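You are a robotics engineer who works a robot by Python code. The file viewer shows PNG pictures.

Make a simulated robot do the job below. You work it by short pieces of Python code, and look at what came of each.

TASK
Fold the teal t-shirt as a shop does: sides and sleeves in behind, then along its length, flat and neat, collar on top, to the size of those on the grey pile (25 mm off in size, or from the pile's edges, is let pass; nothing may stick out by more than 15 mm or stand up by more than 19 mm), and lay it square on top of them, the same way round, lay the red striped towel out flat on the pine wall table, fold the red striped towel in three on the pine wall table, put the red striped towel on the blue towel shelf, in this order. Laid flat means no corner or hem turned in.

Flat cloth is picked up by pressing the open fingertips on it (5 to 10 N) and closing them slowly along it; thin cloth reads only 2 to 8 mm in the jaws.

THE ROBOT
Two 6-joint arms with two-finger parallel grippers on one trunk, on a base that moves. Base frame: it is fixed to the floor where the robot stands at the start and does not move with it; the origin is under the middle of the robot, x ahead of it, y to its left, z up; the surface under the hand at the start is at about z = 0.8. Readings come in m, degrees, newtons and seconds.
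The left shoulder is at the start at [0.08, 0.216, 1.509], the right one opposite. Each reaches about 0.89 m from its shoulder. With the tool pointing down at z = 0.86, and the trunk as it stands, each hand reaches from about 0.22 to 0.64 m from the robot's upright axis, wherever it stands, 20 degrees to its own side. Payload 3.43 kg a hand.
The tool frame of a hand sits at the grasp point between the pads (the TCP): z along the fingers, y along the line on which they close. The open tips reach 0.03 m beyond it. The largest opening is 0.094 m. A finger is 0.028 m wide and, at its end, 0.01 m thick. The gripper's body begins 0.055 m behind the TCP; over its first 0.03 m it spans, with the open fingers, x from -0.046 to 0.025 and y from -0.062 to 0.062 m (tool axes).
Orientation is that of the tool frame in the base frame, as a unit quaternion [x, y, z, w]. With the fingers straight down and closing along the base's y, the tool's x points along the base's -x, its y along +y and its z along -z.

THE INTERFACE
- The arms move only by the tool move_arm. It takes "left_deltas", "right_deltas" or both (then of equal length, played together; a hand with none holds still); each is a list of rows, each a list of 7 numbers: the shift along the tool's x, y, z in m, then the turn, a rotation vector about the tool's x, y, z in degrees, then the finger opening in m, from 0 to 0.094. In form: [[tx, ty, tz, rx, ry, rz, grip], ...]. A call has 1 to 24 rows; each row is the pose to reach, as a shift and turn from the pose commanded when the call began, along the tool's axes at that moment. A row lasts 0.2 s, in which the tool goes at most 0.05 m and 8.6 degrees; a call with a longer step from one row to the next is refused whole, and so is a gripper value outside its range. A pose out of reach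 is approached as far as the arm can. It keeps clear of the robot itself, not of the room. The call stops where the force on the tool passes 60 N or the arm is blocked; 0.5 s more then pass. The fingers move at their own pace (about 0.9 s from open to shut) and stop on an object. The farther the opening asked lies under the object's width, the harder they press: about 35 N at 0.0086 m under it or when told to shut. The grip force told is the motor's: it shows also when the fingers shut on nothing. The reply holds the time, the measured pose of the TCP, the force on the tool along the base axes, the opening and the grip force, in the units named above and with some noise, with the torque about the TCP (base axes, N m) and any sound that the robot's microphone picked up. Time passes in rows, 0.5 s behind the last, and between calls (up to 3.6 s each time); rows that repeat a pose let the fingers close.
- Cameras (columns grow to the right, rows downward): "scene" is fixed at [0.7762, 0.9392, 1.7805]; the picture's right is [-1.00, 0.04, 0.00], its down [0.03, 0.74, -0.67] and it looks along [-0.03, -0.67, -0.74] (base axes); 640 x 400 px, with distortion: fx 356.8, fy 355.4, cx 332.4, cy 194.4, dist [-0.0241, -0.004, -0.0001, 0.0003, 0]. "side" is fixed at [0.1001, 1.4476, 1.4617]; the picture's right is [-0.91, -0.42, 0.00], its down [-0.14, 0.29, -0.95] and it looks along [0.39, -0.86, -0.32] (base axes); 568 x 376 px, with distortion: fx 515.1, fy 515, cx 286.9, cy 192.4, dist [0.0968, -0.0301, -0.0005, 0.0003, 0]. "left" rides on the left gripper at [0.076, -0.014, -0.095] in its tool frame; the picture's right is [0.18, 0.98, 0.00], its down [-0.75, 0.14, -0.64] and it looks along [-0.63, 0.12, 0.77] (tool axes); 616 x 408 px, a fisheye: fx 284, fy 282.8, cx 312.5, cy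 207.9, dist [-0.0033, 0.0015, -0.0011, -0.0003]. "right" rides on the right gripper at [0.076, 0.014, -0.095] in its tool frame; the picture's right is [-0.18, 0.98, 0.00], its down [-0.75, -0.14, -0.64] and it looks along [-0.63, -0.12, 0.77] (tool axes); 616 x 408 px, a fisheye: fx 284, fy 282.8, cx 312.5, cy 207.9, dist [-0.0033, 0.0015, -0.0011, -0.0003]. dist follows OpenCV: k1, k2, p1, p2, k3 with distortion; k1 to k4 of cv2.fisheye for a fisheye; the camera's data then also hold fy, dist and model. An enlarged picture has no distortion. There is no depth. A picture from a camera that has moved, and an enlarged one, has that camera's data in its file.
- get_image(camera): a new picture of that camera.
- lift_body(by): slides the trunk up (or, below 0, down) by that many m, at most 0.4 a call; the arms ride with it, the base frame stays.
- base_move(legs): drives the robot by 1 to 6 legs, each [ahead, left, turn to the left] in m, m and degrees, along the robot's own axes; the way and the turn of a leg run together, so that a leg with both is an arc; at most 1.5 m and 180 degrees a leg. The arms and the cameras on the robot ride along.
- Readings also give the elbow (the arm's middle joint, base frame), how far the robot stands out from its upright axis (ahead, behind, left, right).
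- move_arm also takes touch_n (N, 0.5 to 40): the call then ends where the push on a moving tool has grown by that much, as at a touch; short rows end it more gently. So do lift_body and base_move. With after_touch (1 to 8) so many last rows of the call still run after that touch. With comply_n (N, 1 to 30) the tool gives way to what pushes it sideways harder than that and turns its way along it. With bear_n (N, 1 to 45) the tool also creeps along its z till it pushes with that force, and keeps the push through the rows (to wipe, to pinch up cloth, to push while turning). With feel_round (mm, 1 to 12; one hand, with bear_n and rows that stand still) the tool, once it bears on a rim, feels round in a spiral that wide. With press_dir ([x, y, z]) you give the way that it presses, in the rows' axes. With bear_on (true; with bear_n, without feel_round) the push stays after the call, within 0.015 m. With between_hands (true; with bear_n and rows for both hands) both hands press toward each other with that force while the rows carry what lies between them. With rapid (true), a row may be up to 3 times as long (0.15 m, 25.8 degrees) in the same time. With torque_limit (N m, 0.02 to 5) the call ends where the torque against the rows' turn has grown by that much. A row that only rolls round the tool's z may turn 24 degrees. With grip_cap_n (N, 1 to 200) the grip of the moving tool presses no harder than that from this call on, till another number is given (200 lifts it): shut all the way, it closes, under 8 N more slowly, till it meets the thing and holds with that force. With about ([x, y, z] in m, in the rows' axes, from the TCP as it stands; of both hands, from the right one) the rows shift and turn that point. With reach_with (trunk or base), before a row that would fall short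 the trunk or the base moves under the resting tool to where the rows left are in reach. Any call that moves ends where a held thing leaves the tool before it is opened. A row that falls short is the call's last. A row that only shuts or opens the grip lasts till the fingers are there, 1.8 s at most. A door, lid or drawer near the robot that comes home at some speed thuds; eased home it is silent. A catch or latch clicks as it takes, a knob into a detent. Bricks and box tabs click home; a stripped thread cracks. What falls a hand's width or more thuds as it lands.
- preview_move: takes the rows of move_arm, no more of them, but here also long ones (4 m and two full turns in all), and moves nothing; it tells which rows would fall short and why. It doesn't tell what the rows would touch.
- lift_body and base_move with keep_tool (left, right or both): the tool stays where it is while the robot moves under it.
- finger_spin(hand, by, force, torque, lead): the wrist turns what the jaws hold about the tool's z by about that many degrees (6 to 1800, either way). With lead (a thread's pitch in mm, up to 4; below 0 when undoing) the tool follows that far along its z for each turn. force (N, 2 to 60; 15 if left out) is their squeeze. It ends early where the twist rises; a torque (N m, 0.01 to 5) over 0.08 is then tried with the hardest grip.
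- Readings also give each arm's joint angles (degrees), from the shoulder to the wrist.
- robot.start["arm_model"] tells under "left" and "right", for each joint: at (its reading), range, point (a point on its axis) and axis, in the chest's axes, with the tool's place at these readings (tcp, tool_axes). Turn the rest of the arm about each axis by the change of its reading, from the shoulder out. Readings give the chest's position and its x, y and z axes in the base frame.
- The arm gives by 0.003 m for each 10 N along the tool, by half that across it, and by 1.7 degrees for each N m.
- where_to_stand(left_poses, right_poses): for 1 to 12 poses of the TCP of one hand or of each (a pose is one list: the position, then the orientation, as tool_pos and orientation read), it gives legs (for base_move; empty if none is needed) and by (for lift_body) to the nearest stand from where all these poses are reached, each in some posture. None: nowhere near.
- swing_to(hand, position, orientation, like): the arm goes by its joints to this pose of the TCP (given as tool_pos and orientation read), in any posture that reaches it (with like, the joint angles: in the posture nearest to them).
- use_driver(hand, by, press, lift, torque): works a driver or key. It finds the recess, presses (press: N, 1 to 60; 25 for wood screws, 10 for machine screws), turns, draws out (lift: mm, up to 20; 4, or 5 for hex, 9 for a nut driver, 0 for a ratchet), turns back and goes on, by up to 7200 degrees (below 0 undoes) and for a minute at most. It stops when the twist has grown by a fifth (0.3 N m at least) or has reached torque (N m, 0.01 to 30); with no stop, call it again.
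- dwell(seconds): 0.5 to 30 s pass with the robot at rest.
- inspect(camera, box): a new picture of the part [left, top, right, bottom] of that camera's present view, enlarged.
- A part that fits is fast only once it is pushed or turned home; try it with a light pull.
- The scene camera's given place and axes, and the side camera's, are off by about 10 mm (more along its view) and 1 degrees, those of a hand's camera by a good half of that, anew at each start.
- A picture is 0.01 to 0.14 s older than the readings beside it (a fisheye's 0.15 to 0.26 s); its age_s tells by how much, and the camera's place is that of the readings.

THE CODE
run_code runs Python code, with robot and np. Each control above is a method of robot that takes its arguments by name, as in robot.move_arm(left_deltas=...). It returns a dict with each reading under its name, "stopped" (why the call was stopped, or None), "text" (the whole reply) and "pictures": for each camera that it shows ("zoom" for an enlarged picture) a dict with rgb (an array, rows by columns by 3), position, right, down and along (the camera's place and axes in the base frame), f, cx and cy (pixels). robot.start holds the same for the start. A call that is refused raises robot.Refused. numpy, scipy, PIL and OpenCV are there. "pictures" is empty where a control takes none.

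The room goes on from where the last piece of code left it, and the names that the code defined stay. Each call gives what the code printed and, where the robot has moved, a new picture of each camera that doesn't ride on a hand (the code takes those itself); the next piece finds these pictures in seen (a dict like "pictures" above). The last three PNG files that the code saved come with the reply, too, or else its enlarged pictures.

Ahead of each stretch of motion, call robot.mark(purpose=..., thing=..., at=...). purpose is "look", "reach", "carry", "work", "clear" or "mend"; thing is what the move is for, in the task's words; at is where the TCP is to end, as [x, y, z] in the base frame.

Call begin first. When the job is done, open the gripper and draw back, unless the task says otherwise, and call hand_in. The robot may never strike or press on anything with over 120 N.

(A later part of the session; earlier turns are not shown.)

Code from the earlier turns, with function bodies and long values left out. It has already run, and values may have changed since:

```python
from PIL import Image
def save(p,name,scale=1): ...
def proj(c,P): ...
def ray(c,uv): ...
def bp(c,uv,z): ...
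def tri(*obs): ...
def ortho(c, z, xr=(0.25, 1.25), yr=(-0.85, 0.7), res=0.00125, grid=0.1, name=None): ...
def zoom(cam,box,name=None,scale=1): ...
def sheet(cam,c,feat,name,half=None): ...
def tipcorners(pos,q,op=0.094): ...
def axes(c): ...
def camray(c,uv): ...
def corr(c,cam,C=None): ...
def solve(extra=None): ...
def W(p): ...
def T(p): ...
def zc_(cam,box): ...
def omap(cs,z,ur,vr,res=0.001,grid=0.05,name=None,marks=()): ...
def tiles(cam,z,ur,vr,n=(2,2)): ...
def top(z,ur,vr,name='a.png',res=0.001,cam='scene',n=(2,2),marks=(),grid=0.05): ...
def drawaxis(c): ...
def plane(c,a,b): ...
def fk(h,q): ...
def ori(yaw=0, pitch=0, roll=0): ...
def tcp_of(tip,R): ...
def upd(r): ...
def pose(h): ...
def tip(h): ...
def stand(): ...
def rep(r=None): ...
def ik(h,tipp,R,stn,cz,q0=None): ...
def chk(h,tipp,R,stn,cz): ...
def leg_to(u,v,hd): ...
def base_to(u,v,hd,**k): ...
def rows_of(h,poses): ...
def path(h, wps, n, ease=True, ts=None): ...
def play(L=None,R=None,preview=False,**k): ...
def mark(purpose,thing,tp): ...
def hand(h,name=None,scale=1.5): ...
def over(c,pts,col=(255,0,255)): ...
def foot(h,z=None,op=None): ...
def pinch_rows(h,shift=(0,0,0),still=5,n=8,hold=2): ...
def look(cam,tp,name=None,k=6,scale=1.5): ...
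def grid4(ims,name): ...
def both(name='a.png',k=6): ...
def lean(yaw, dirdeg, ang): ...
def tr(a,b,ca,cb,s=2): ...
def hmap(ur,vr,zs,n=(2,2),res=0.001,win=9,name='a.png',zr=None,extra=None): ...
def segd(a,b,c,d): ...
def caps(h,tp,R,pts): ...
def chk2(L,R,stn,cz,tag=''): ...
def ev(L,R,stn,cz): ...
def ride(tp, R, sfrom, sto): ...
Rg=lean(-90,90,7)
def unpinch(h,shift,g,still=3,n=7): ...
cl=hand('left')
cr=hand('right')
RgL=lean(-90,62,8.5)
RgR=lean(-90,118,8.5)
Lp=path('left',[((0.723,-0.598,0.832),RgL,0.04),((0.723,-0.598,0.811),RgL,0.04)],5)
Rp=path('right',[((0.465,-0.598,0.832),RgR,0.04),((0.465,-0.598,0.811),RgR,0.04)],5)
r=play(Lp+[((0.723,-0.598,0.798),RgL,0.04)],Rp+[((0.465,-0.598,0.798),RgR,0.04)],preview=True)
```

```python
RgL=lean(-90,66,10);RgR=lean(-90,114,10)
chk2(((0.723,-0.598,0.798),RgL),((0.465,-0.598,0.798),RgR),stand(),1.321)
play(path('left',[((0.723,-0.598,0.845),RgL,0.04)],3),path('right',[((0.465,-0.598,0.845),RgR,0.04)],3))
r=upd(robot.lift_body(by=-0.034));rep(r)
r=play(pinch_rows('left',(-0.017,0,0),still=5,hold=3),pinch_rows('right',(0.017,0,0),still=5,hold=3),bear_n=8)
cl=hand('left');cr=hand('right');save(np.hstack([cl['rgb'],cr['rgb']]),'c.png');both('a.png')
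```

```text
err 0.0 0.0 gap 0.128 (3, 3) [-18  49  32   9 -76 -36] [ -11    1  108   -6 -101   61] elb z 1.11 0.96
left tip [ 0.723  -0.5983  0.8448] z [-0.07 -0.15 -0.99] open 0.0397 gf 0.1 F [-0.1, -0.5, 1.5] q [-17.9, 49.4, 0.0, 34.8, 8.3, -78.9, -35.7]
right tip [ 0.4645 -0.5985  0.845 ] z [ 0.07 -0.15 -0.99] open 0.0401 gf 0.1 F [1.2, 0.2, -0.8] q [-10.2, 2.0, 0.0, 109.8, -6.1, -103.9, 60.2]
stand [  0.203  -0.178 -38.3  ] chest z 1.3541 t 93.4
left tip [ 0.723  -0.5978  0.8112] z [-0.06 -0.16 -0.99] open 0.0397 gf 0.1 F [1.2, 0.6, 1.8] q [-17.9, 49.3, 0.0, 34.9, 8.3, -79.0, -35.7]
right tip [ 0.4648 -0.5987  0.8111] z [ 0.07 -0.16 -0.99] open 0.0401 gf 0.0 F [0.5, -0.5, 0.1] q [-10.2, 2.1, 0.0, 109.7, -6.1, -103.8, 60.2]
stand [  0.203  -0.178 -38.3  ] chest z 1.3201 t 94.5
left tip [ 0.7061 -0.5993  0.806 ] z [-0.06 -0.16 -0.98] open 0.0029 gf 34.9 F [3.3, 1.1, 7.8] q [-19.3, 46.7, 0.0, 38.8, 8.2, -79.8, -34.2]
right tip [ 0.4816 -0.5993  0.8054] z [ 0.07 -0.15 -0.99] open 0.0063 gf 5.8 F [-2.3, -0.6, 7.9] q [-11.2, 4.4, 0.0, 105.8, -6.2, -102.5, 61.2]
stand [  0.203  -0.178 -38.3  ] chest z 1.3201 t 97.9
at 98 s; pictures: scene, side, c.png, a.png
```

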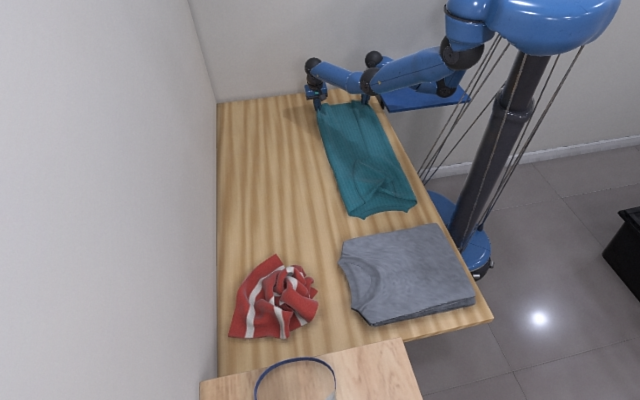

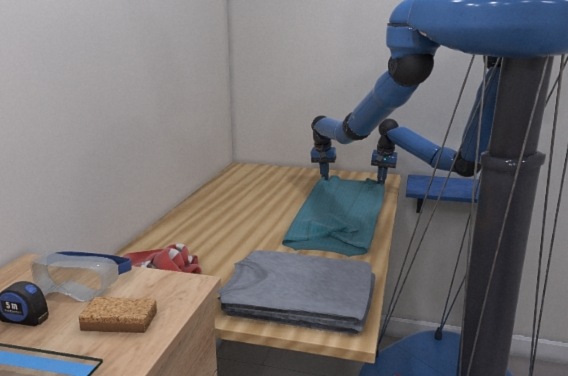

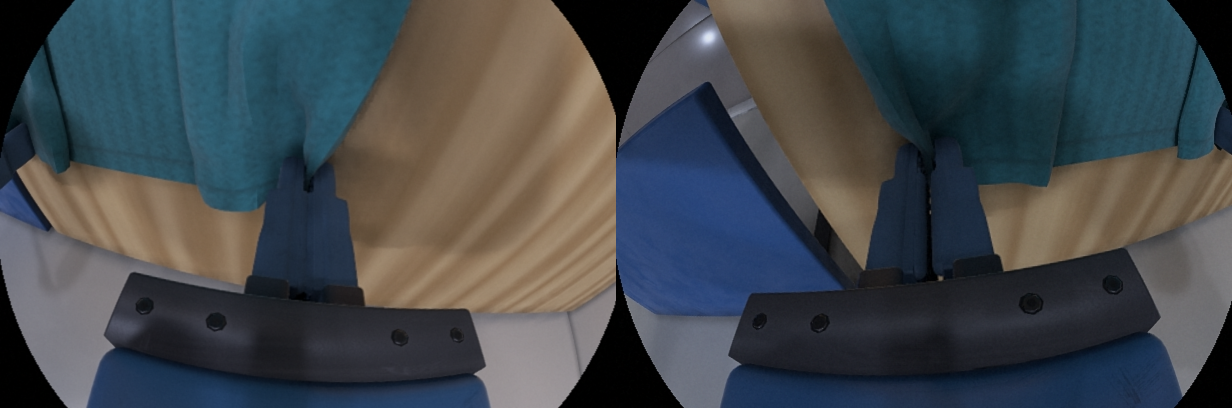

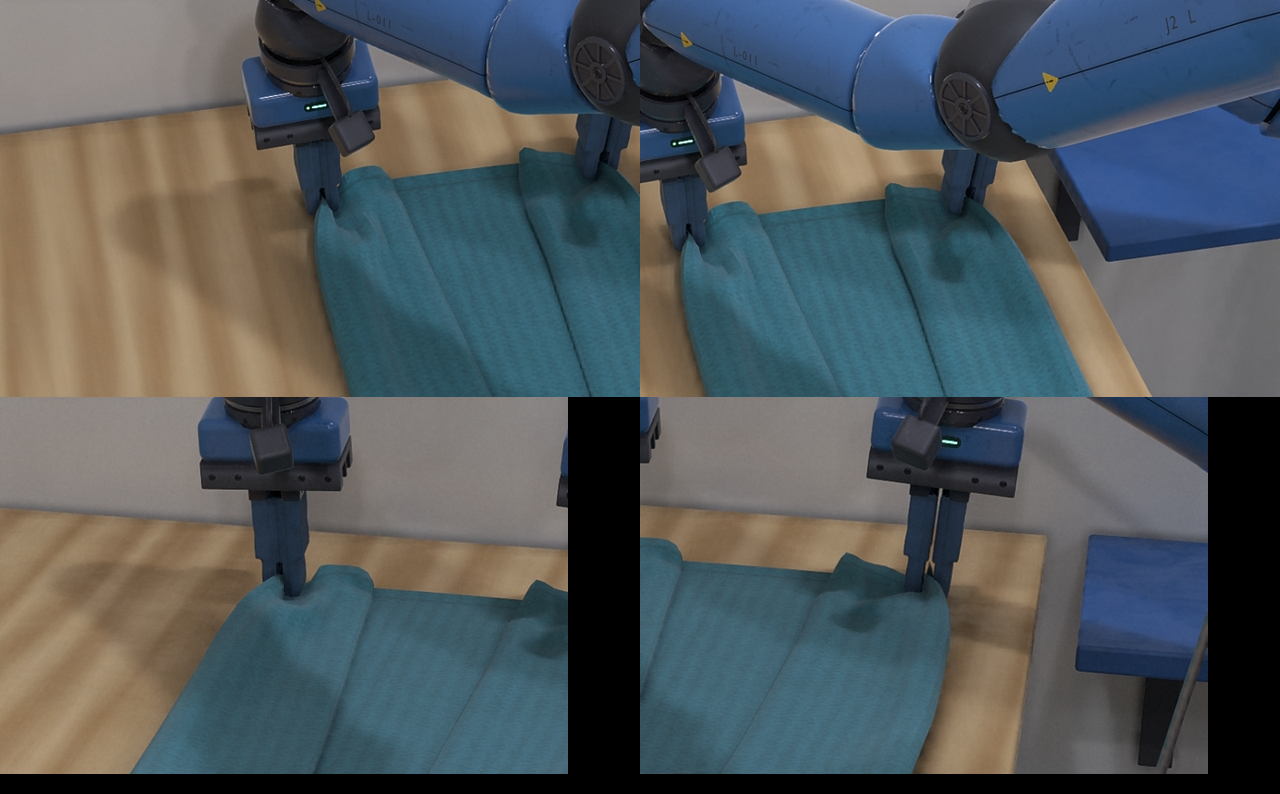

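```python
mark('work','teal t-shirt',(0.70,-0.04,0.835))
r=upd(robot.lift_body(by=0.06));rep(r)
cl=hand('left');cr=hand('right');save(np.hstack([cl['rgb'],cr['rgb']]),'c.png');both('a.png')
```

```text
left tip [ 0.7053 -0.599   0.8619] z [-0.07 -0.16 -0.99] open 0.0029 gf 35.3 F [0.7, 0.4, 1.0] q [-19.3, 46.5, 0.0, 38.5, 8.3, -79.6, -34.2]
right tip [ 0.4831 -0.5997  0.8616] z [ 0.07 -0.16 -0.98] open 0.0036 gf 34.8 F [0.2, -0.1, -0.3] q [-11.7, 4.3, 0.0, 105.2, -6.7, -101.9, 61.5]
stand [  0.203  -0.178 -38.3  ] chest z 1.3803 t 99.4
at 100 s; pictures: scene, side, c.png, a.png
```

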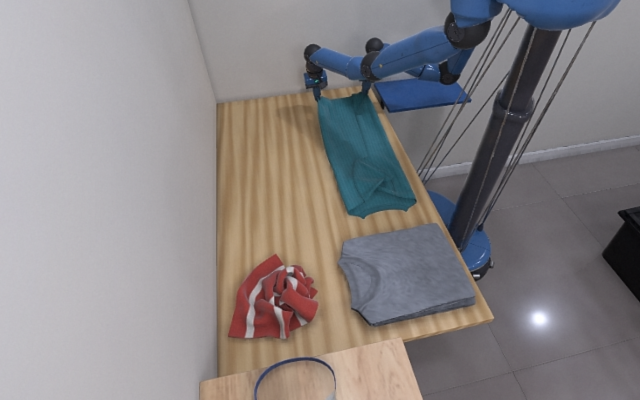

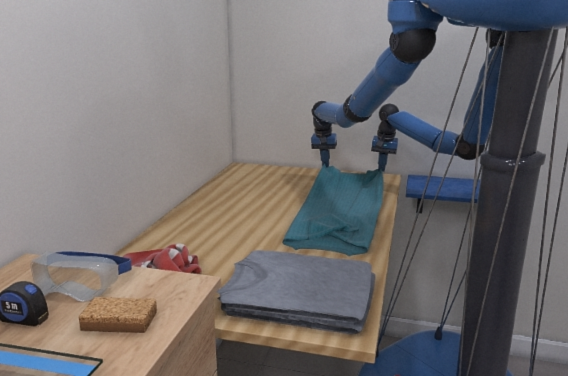

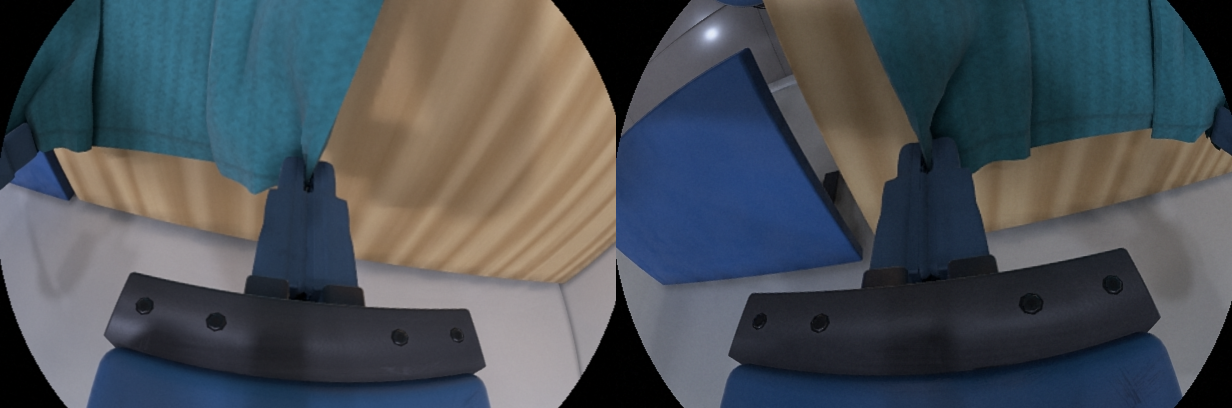

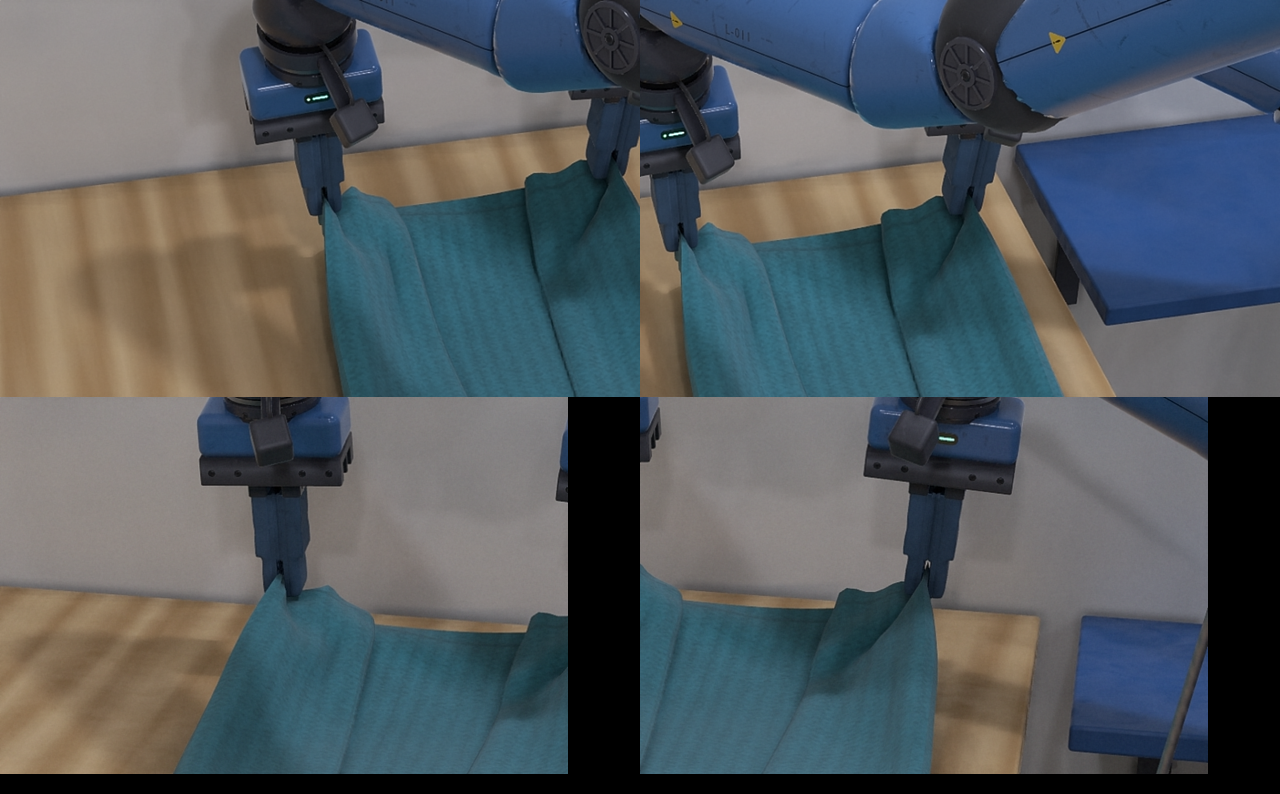

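```python
UL=((0.709,-0.51,0.94),lean(-130,50,24));UR=((0.479,-0.51,0.94),lean(-45,130,24))
chk2(UL,UR,stand(),1.38,'up')
for s2 in ((0.2,0.17,-38.3),(0.16,0.17,-38.3),(0.16,0.2,-38.3)):
    print(s2)
    chk2(((0.71,-0.08,0.895),lean(-160,45,30)),((0.48,-0.08,0.895),lean(-5,125,28)),s2,1.38,'mid')
    for yl in (-185,-200):
        chk2(((0.71,0.008,0.836),lean(yl,45,35)),((0.48,0.008,0.836),lean(35,125,32)),s2,1.38,'end')
```

```text
up err 0.0 0.0 gap 0.143 (1, 3) [  -7   31   78   25 -105  -77] [ -30   -6  128  -16 -104   31] elb z 1.09 1.02
(0.2, 0.17, -38.3)
mid err 0.0 0.0 gap 0.101 (0, 1) [   2   22   81   31 -106 -116] [-50  -8 120 -26 -99   9] elb z 1.06 1.02
end err 0.0 0.0 gap 0.050 (0, 1) [  14   15   79   34 -105 -154] [-68  -5 106 -32 -96 -10] elb z 1.04 1.02
end err 0.0 0.0 gap 0.050 (0, 1) [  14   15   79   34 -105 -169] [-68  -5 106 -32 -96 -10] elb z 1.04 1.02
(0.16, 0.17, -38.3)
mid err 0.0 0.0 gap 0.086 (0, 1) [   5   28   72   30 -105 -120] [-48  -2 114 -26 -99   8] elb z 1.08 1.02
end err 0.0 0.0 gap 0.041 (0, 1) [  16   22   70   33 -104 -158] [-65   0 100 -32 -94 -12] elb z 1.06 1.02
end err 2.4 0.0 gap 0.040 (0, 1) [  16   21   70   33 -104 -172] [-65   0 100 -32 -94 -12] elb z 1.06 1.02
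(0.16, 0.2, -38.3)
mid err 0.0 0.0 gap 0.101 (0, 1) [   2   31   67   30 -102 -119] [-43  -2 115 -24 -97   4] elb z 1.09 1.02
end err 0.0 0.0 gap 0.059 (0, 1) [  13   24   66   33 -101 -156] [-60  -2 102 -31 -92 -16] elb z 1.06 1.02
end err 0.0 0.0 gap 0.059 (0, 1) [  13   24   66   33 -101 -171] [-60  -2 102 -31 -92 -16] elb z 1.06 1.02
at 100 s; pictures: none, as the robot has not moved
```

```python
UL=((0.709,-0.52,0.94),lean(-130,50,24),0);UR=((0.479,-0.52,0.94),lean(-45,130,24),0)
Lp=path('left',[UL],9);Rp=path('right',[UR],9)
r=play(Lp,Rp,preview=True)
if 'every row' in r['text']:
    play(Lp,Rp);base_to(0.2,0.185,-38.3)
    look('side',(0.6,-0.2,0.86),'b.png',k=3,scale=2);both('c.png',k=4);m=top(0.812,(0.38,0.85),(-0.55,0.15),'a.png',n=(1,3),res=0.0007)
```

```text
every row is in reach
left tip [ 0.7087 -0.5204  0.9398] z [-0.26 -0.32 -0.91] open 0.0029 gf 35.7 F [-1.9, -0.3, 1.7] q [-8.2, 32.7, 0.0, 74.5, 24.8, -103.1, -77.0]
right tip [ 0.4792 -0.5201  0.9404] z [ 0.26 -0.31 -0.92] open 0.0036 gf 34.9 F [3.0, -1.8, -1.0] q [-27.5, -5.3, 0.0, 127.8, -15.1, -103.0, 29.1]
stand [  0.203  -0.178 -38.3  ] chest z 1.3804 t 102.0
left tip [ 0.702  -0.1568  0.9405] z [-0.26 -0.32 -0.91] open 0.0029 gf 35.1 F [-1.5, 0.2, 2.0] q [-8.2, 32.7, 0.0, 74.6, 24.8, -103.2, -76.9]
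right tip [ 0.4719 -0.157   0.9407] z [ 0.26 -0.31 -0.91] open 0.0036 gf 35.3 F [2.1, -0.6, -0.5] q [-27.6, -5.5, 0.0, 127.9, -15.2, -102.8, 28.8]
stand [  0.194   0.187 -37.9  ] chest z 1.3805 t 105.4
at 105 s; pictures: scene, side, b.png, c.png, a.png
```

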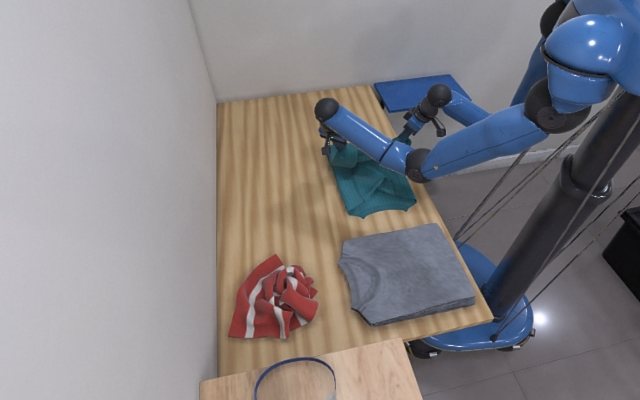

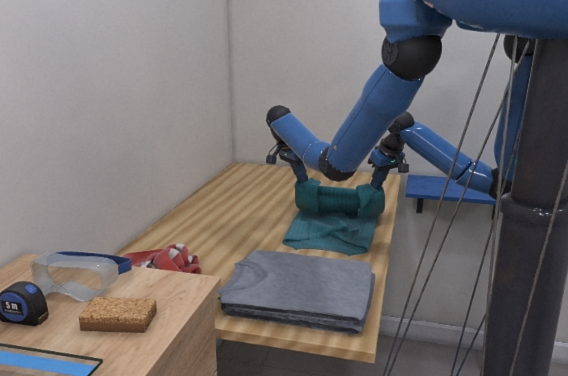

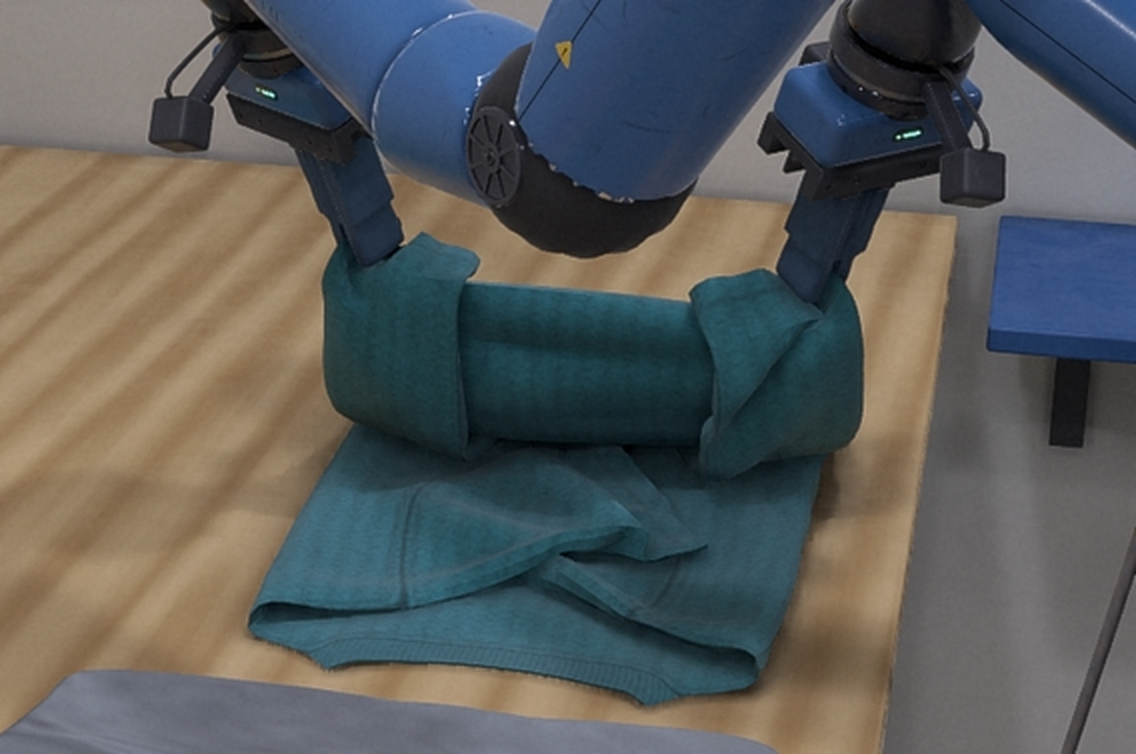

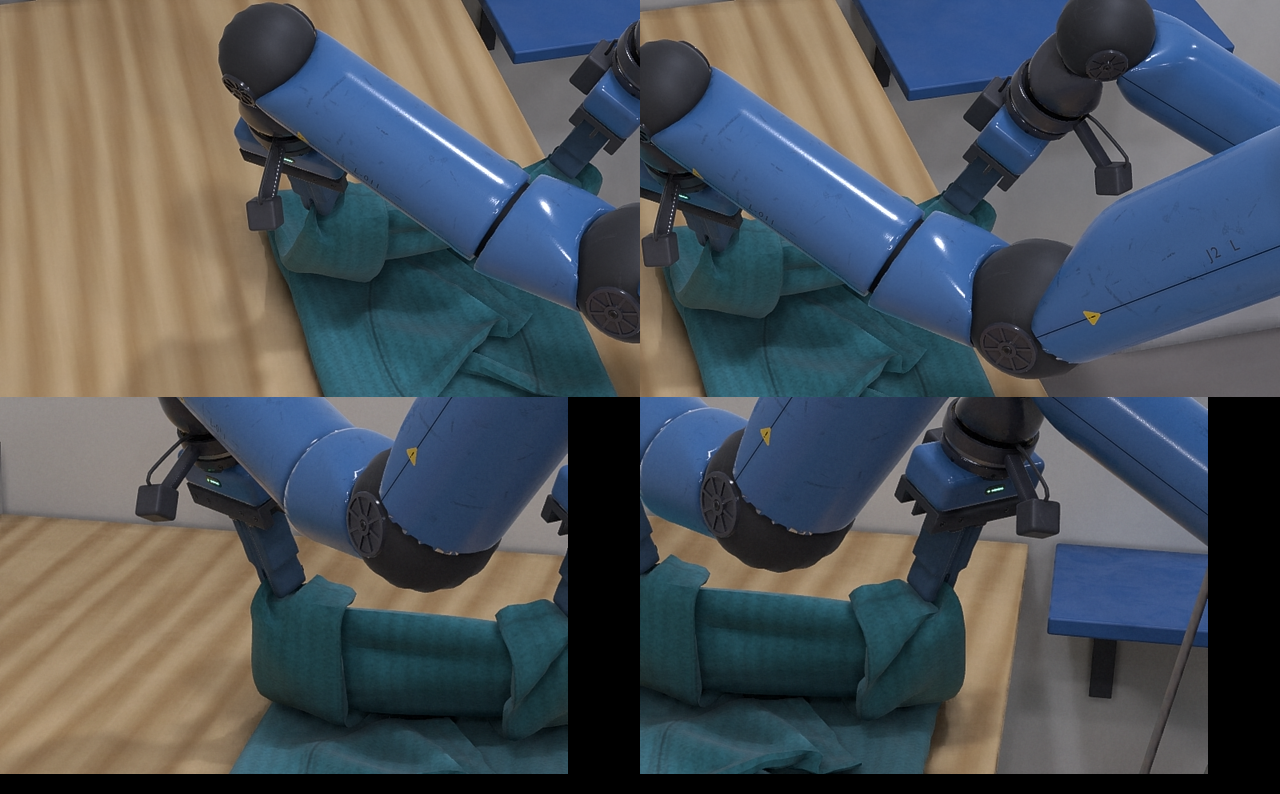

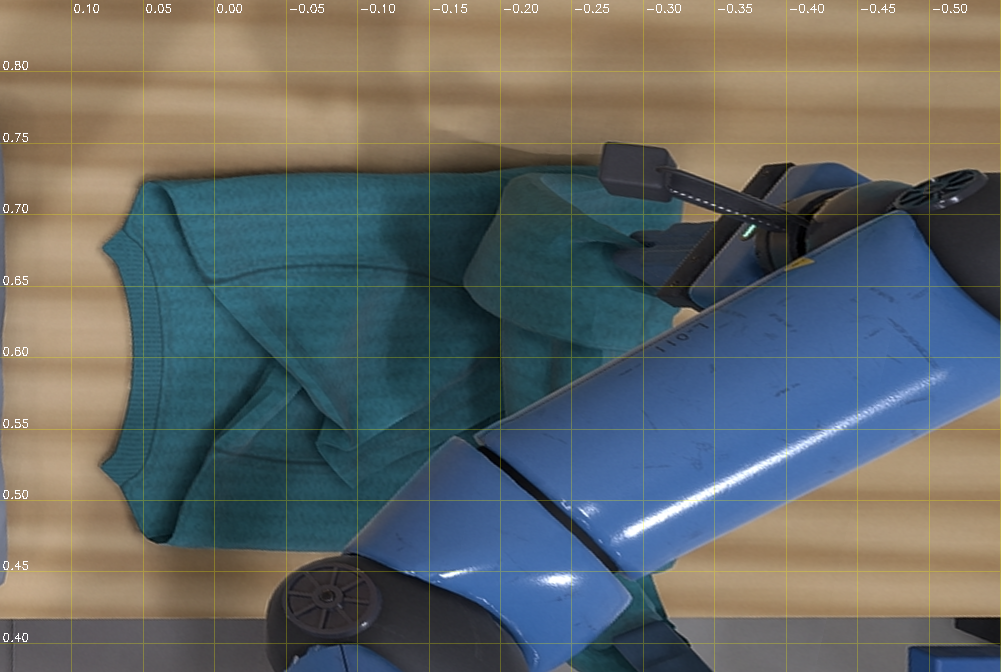

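```python
ts=[0.35,0.7,1]
Lp=path('left',[((0.708,-0.115,0.918),lean(-160,45,29),0),((0.711,-0.06,0.882),lean(-185,45,33),0),((0.712,-0.018,0.85),lean(-195,45,35),0)],17,ts=ts)
Rp=path('right',[((0.477,-0.115,0.918),lean(-12,130,28),0),((0.478,-0.06,0.882),lean(18,128,31),0),((0.478,-0.018,0.85),lean(32,127,33),0)],17,ts=ts)
r=play(Lp,Rp,preview=True)
if 'every row' in r['text']:
    play(Lp,Rp)
    look('side',(0.6,-0.05,0.84),'b.png',k=3.5,scale=2);m=top(0.82,(0.38,0.85),(-0.45,0.15),'a.png',n=(1,3),res=0.0007)
    cl=hand('left');cr=hand('right');save(np.hstack([cl['rgb'],cr['rgb']]),'c.png')
```

```text
every row is in reach
left tip [ 0.7121 -0.0183  0.8505] z [-0.41 -0.41 -0.82] open 0.0029 gf 35.2 F [-0.2, -1.2, 3.5] q [9.2, 19.7, 0.0, 75.3, 34.5, -103.4, -160.4]
right tip [ 0.4784 -0.019   0.8496] z [ 0.33 -0.43 -0.84] open 0.0036 gf 35.2 F [2.8, -2.8, 0.4] q [-60.7, -8.8, 0.0, 110.8, -31.8, -92.2, -13.2]
stand [  0.194   0.187 -37.9  ] chest z 1.3805 t 109.8
at 110 s; pictures: scene, side, b.png, a.png, c.png
```

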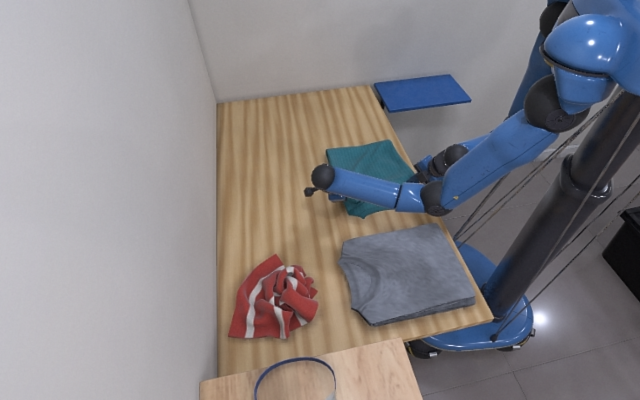

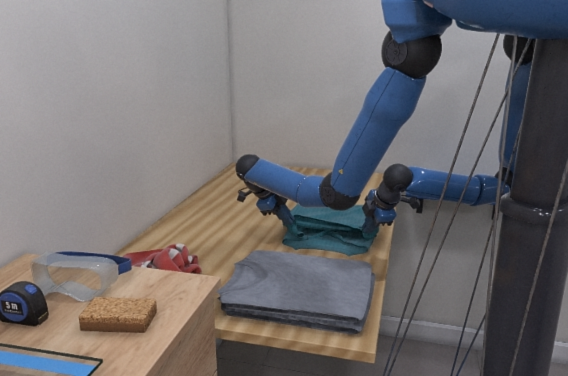

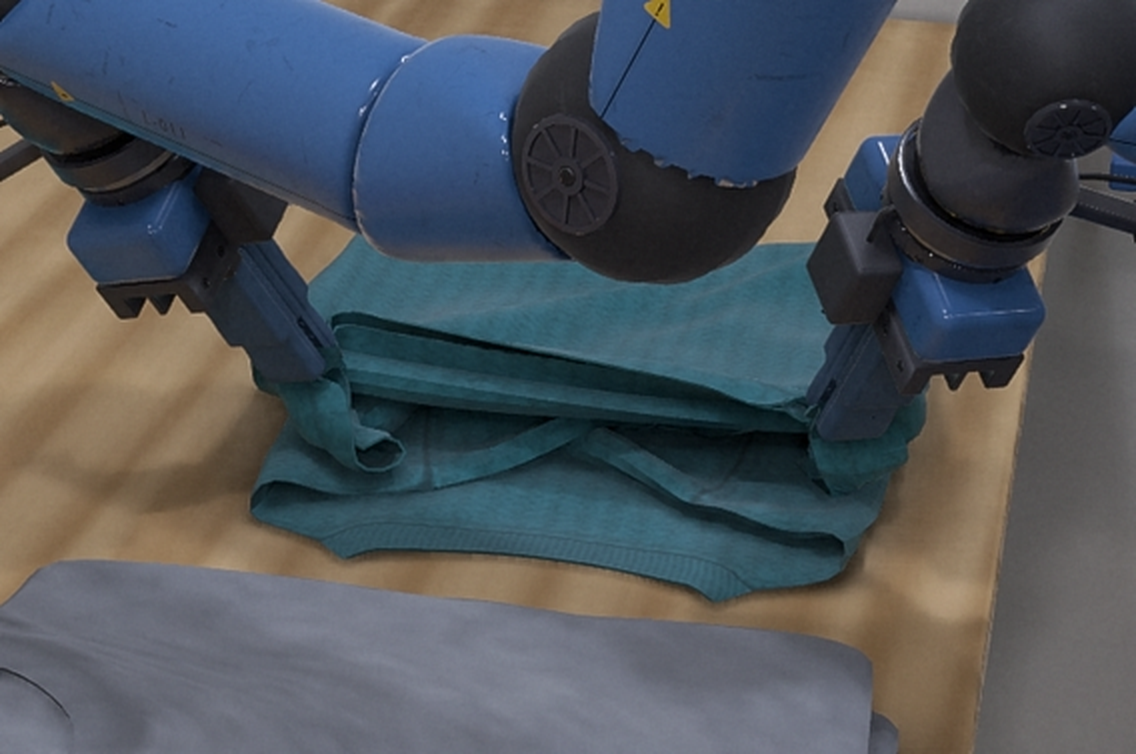

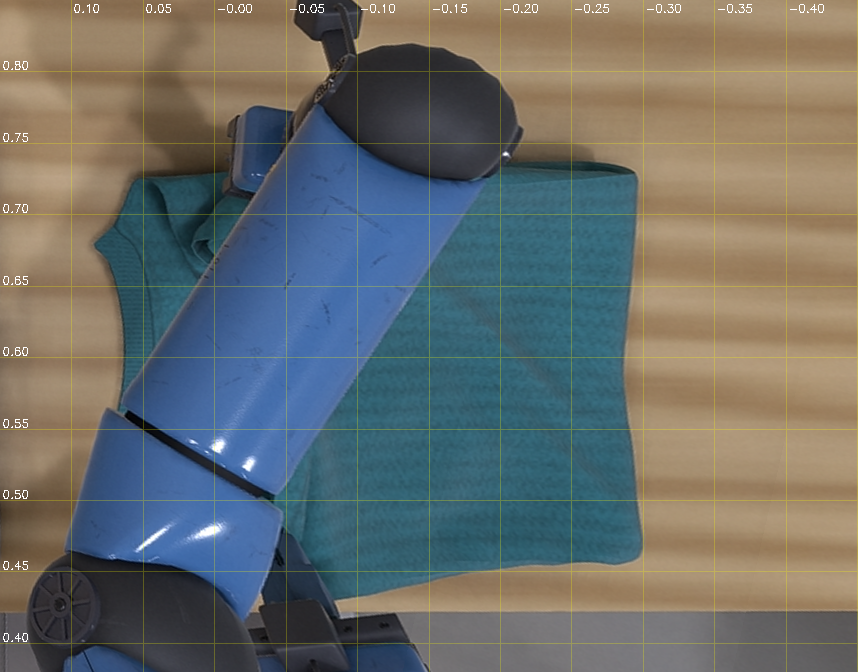

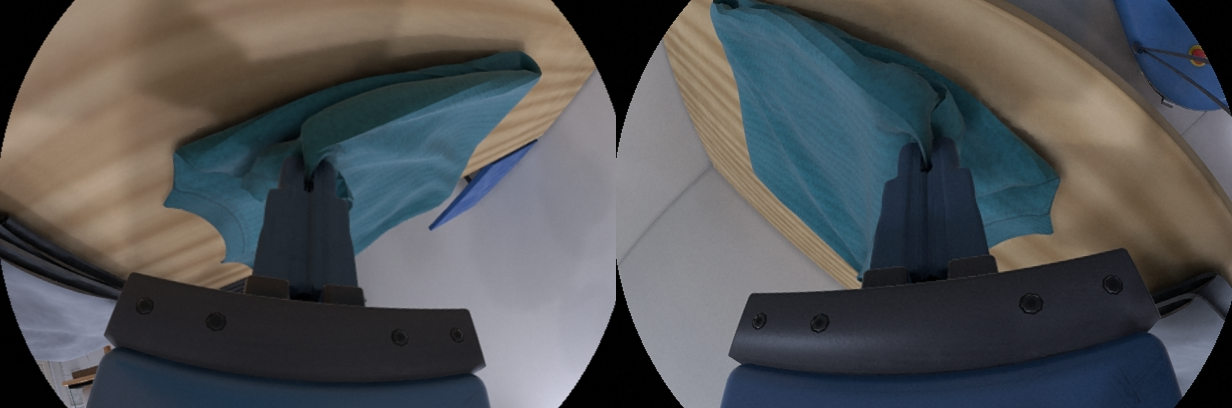

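```python
a1=look('side',(0.68,-0.01,0.835),k=9);a2=look('side',(0.49,-0.01,0.835),k=9)
grid4([a1['rgb'],a2['rgb']],'t.png');im=Image.open('t.png');im.resize((int(im.width*1.25),int(im.height*1.25)),Image.LANCZOS).save('a.png')
import os;os.remove('t.png')
save(zc_('left',[180,50,440,250]),'b.png',1.5);save(zc_('right',[200,30,460,230]),'c.png',1.5)
```

```text
at 110 s; pictures: a.png, b.png, c.png
```

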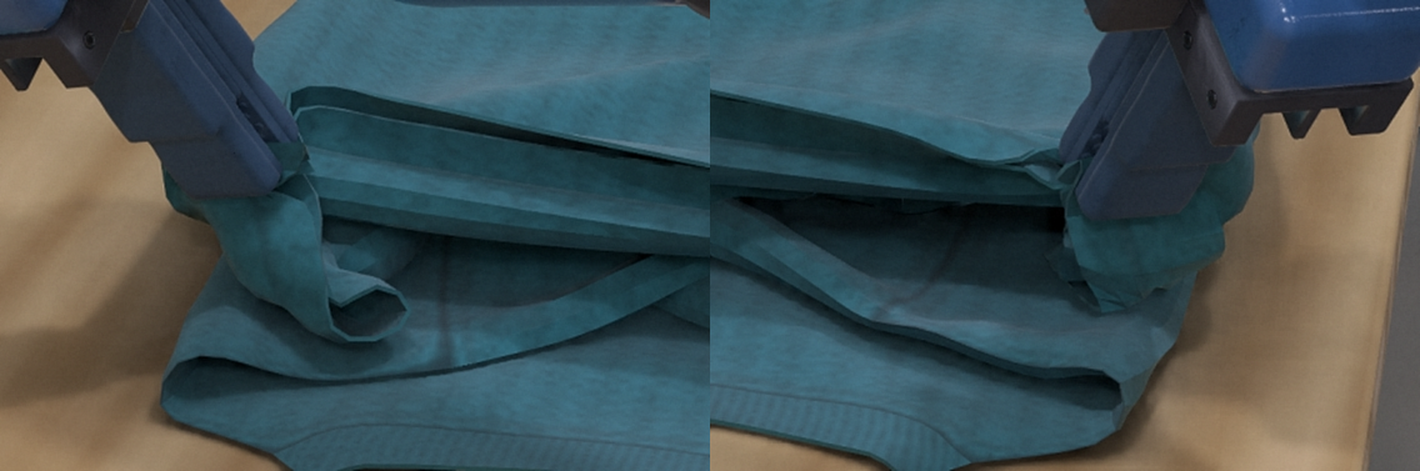

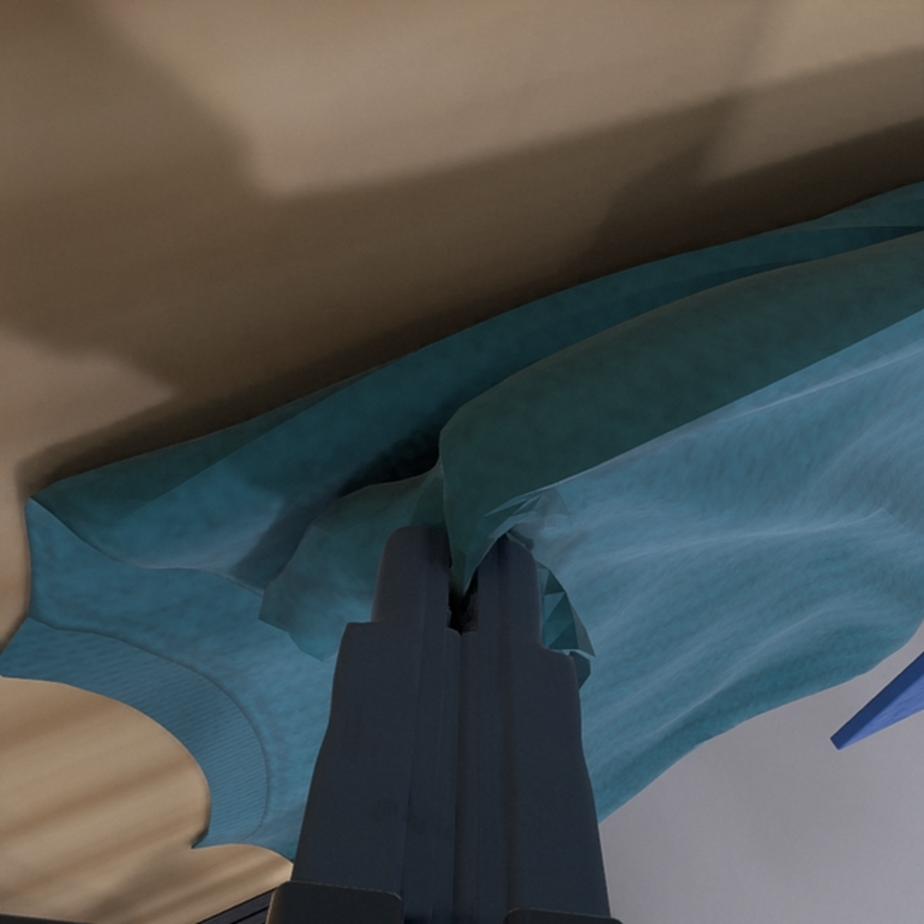

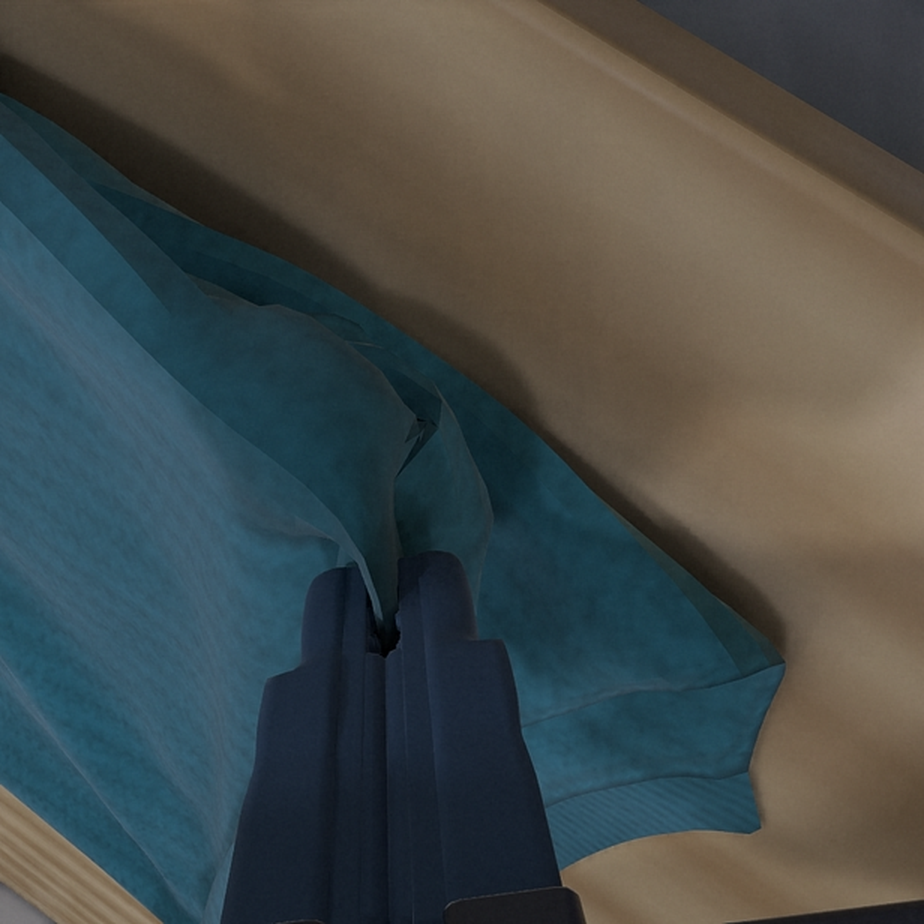

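```python
Lp=path('left',[((0.713,0.011,0.837),lean(-197,42,38),0)],8)
Rp=path('right',[((0.478,0.009,0.837),lean(62,140,35),0)],8)
r=play(Lp,Rp,preview=True)
if 'every row' in r['text']:
    play(Lp,Rp)
    look('side',(0.6,-0.0,0.83),'b.png',k=4.5,scale=2);m=top(0.82,(0.38,0.85),(-0.45,0.15),'a.png',n=(1,3),res=0.0007)
    cl=hand('left');cr=hand('right');save(np.hstack([cl['rgb'],cr['rgb']]),'c.png')
```

```text
right hand would fall short: row 2, 3, 4, 5, 6, 7, 8 (row 2: the arm would meet the robot's body; short by 0.006 m and 6.0 degrees; no clear posture reaches the last pose from here; it does with the base 0.0 m ahead and 0.1 to the left; it does with the tool turned by [5.0, 14.0, -2.0] degrees about the base axes; with reach_with the robot looks for a place from which the rows are in reach)
at 110 s; pictures: scene, side
```

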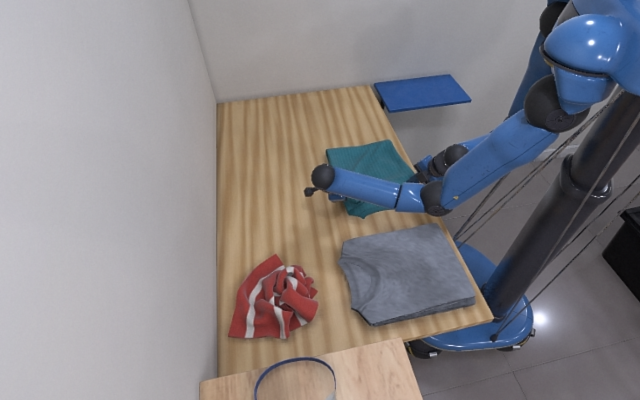

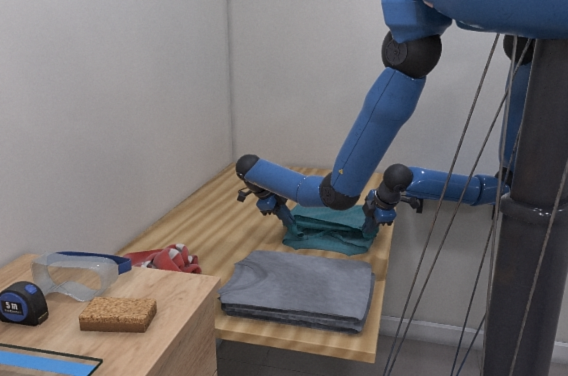

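```python
for y,d,a in ((62,120,30),(62,110,33),(55,127,26),(45,115,30),(62,135,22),(62,150,20),(35,110,33)):
    Rp=path('right',[((0.478,0.009,0.837),lean(y,d,a),0)],8);print(y,d,a,end=' ')
    r=robot.preview_move(left_deltas=rows_of('left',Lp),right_deltas=rows_of('right',Rp));print(r['text'][:150])
```

```text
62 120 30 right hand would fall short: row 2, 3, 4, 5, 6, 7, 8 (row 2: the arm would meet the robot's body; short by 0.006 m and 6.0 degrees; no clear posture r
62 110 33 right hand would fall short: row 1, 2, 3, 4, 5, 6, 7, 8 (row 1: the arm would meet the robot's body; short by 0.003 m and 3.0 degrees; no clear postur
55 127 26 right hand would fall short: row 2, 3, 4, 5, 6, 7, 8 (row 2: the arm would meet the robot's body; short by 0.006 m and 5.0 degrees; no clear posture r
45 115 30 right hand would fall short: row 2, 3, 4, 5, 6, 7, 8 (row 2: the arm would meet the robot's body; short by 0.006 m and 3.0 degrees; no clear posture r
62 135 22 every row is in reach
62 150 20 every row is in reach
35 110 33 right hand would fall short: row 2, 3, 4, 5, 6, 7, 8 (row 2: the arm would meet the robot's body; short by 0.007 m and 2.0 degrees; no clear posture r
at 110 s; pictures: scene, side
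```

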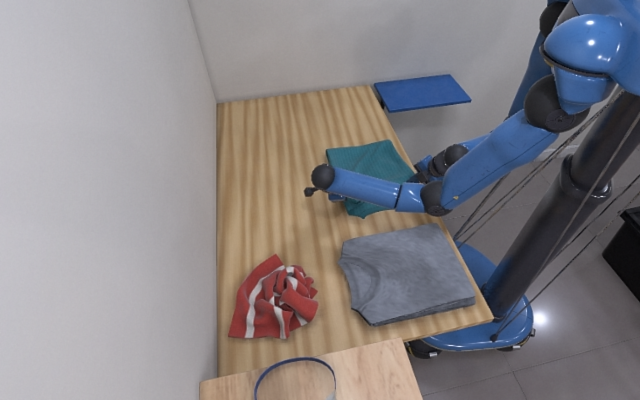

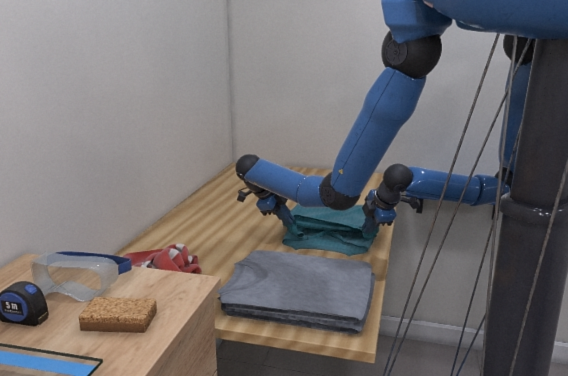

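```python
for y,d,a in ((70,165,35),(68,160,30),(65,150,25),(62,135,22)):
    Rp=path('right',[((0.476,0.009,0.837),lean(y,d,a),0)],9);Lp=path('left',[((0.713,0.011,0.837),lean(-197,42,38),0)],9)
    r=robot.preview_move(left_deltas=rows_of('left',Lp),right_deltas=rows_of('right',Rp));print(y,d,a,r['text'][:120])
    if 'every row' in r['text']: break
play(Lp,Rp)
look('side',(0.6,-0.0,0.83),'b.png',k=4.5,scale=2);m=top(0.82,(0.38,0.85),(-0.45,0.15),'a.png',n=(1,3),res=0.0007)
cl=hand('left');cr=hand('right');save(np.hstack([cl['rgb'],cr['rgb']]),'c.png')
```

```text
70 165 35 every row is in reach
left tip [0.7127 0.0111 0.8364] z [-0.45 -0.41 -0.79] open 0.0029 gf 34.1 F [-1.6, 0.1, 3.7] q [13.2, 19.4, 0.0, 72.1, 35.8, -105.0, -166.6]
right tip [0.4757 0.0094 0.8375] z [ 0.55 -0.15 -0.82] open 0.0036 gf 35.4 F [2.8, 0.0, 1.1] q [-57.3, -19.4, 0.0, 116.7, -20.5, -68.5, -48.4]
stand [  0.194   0.187 -37.9  ] chest z 1.3805 t 112.5
at 113 s; pictures: scene, side, b.png, a.png, c.png
```

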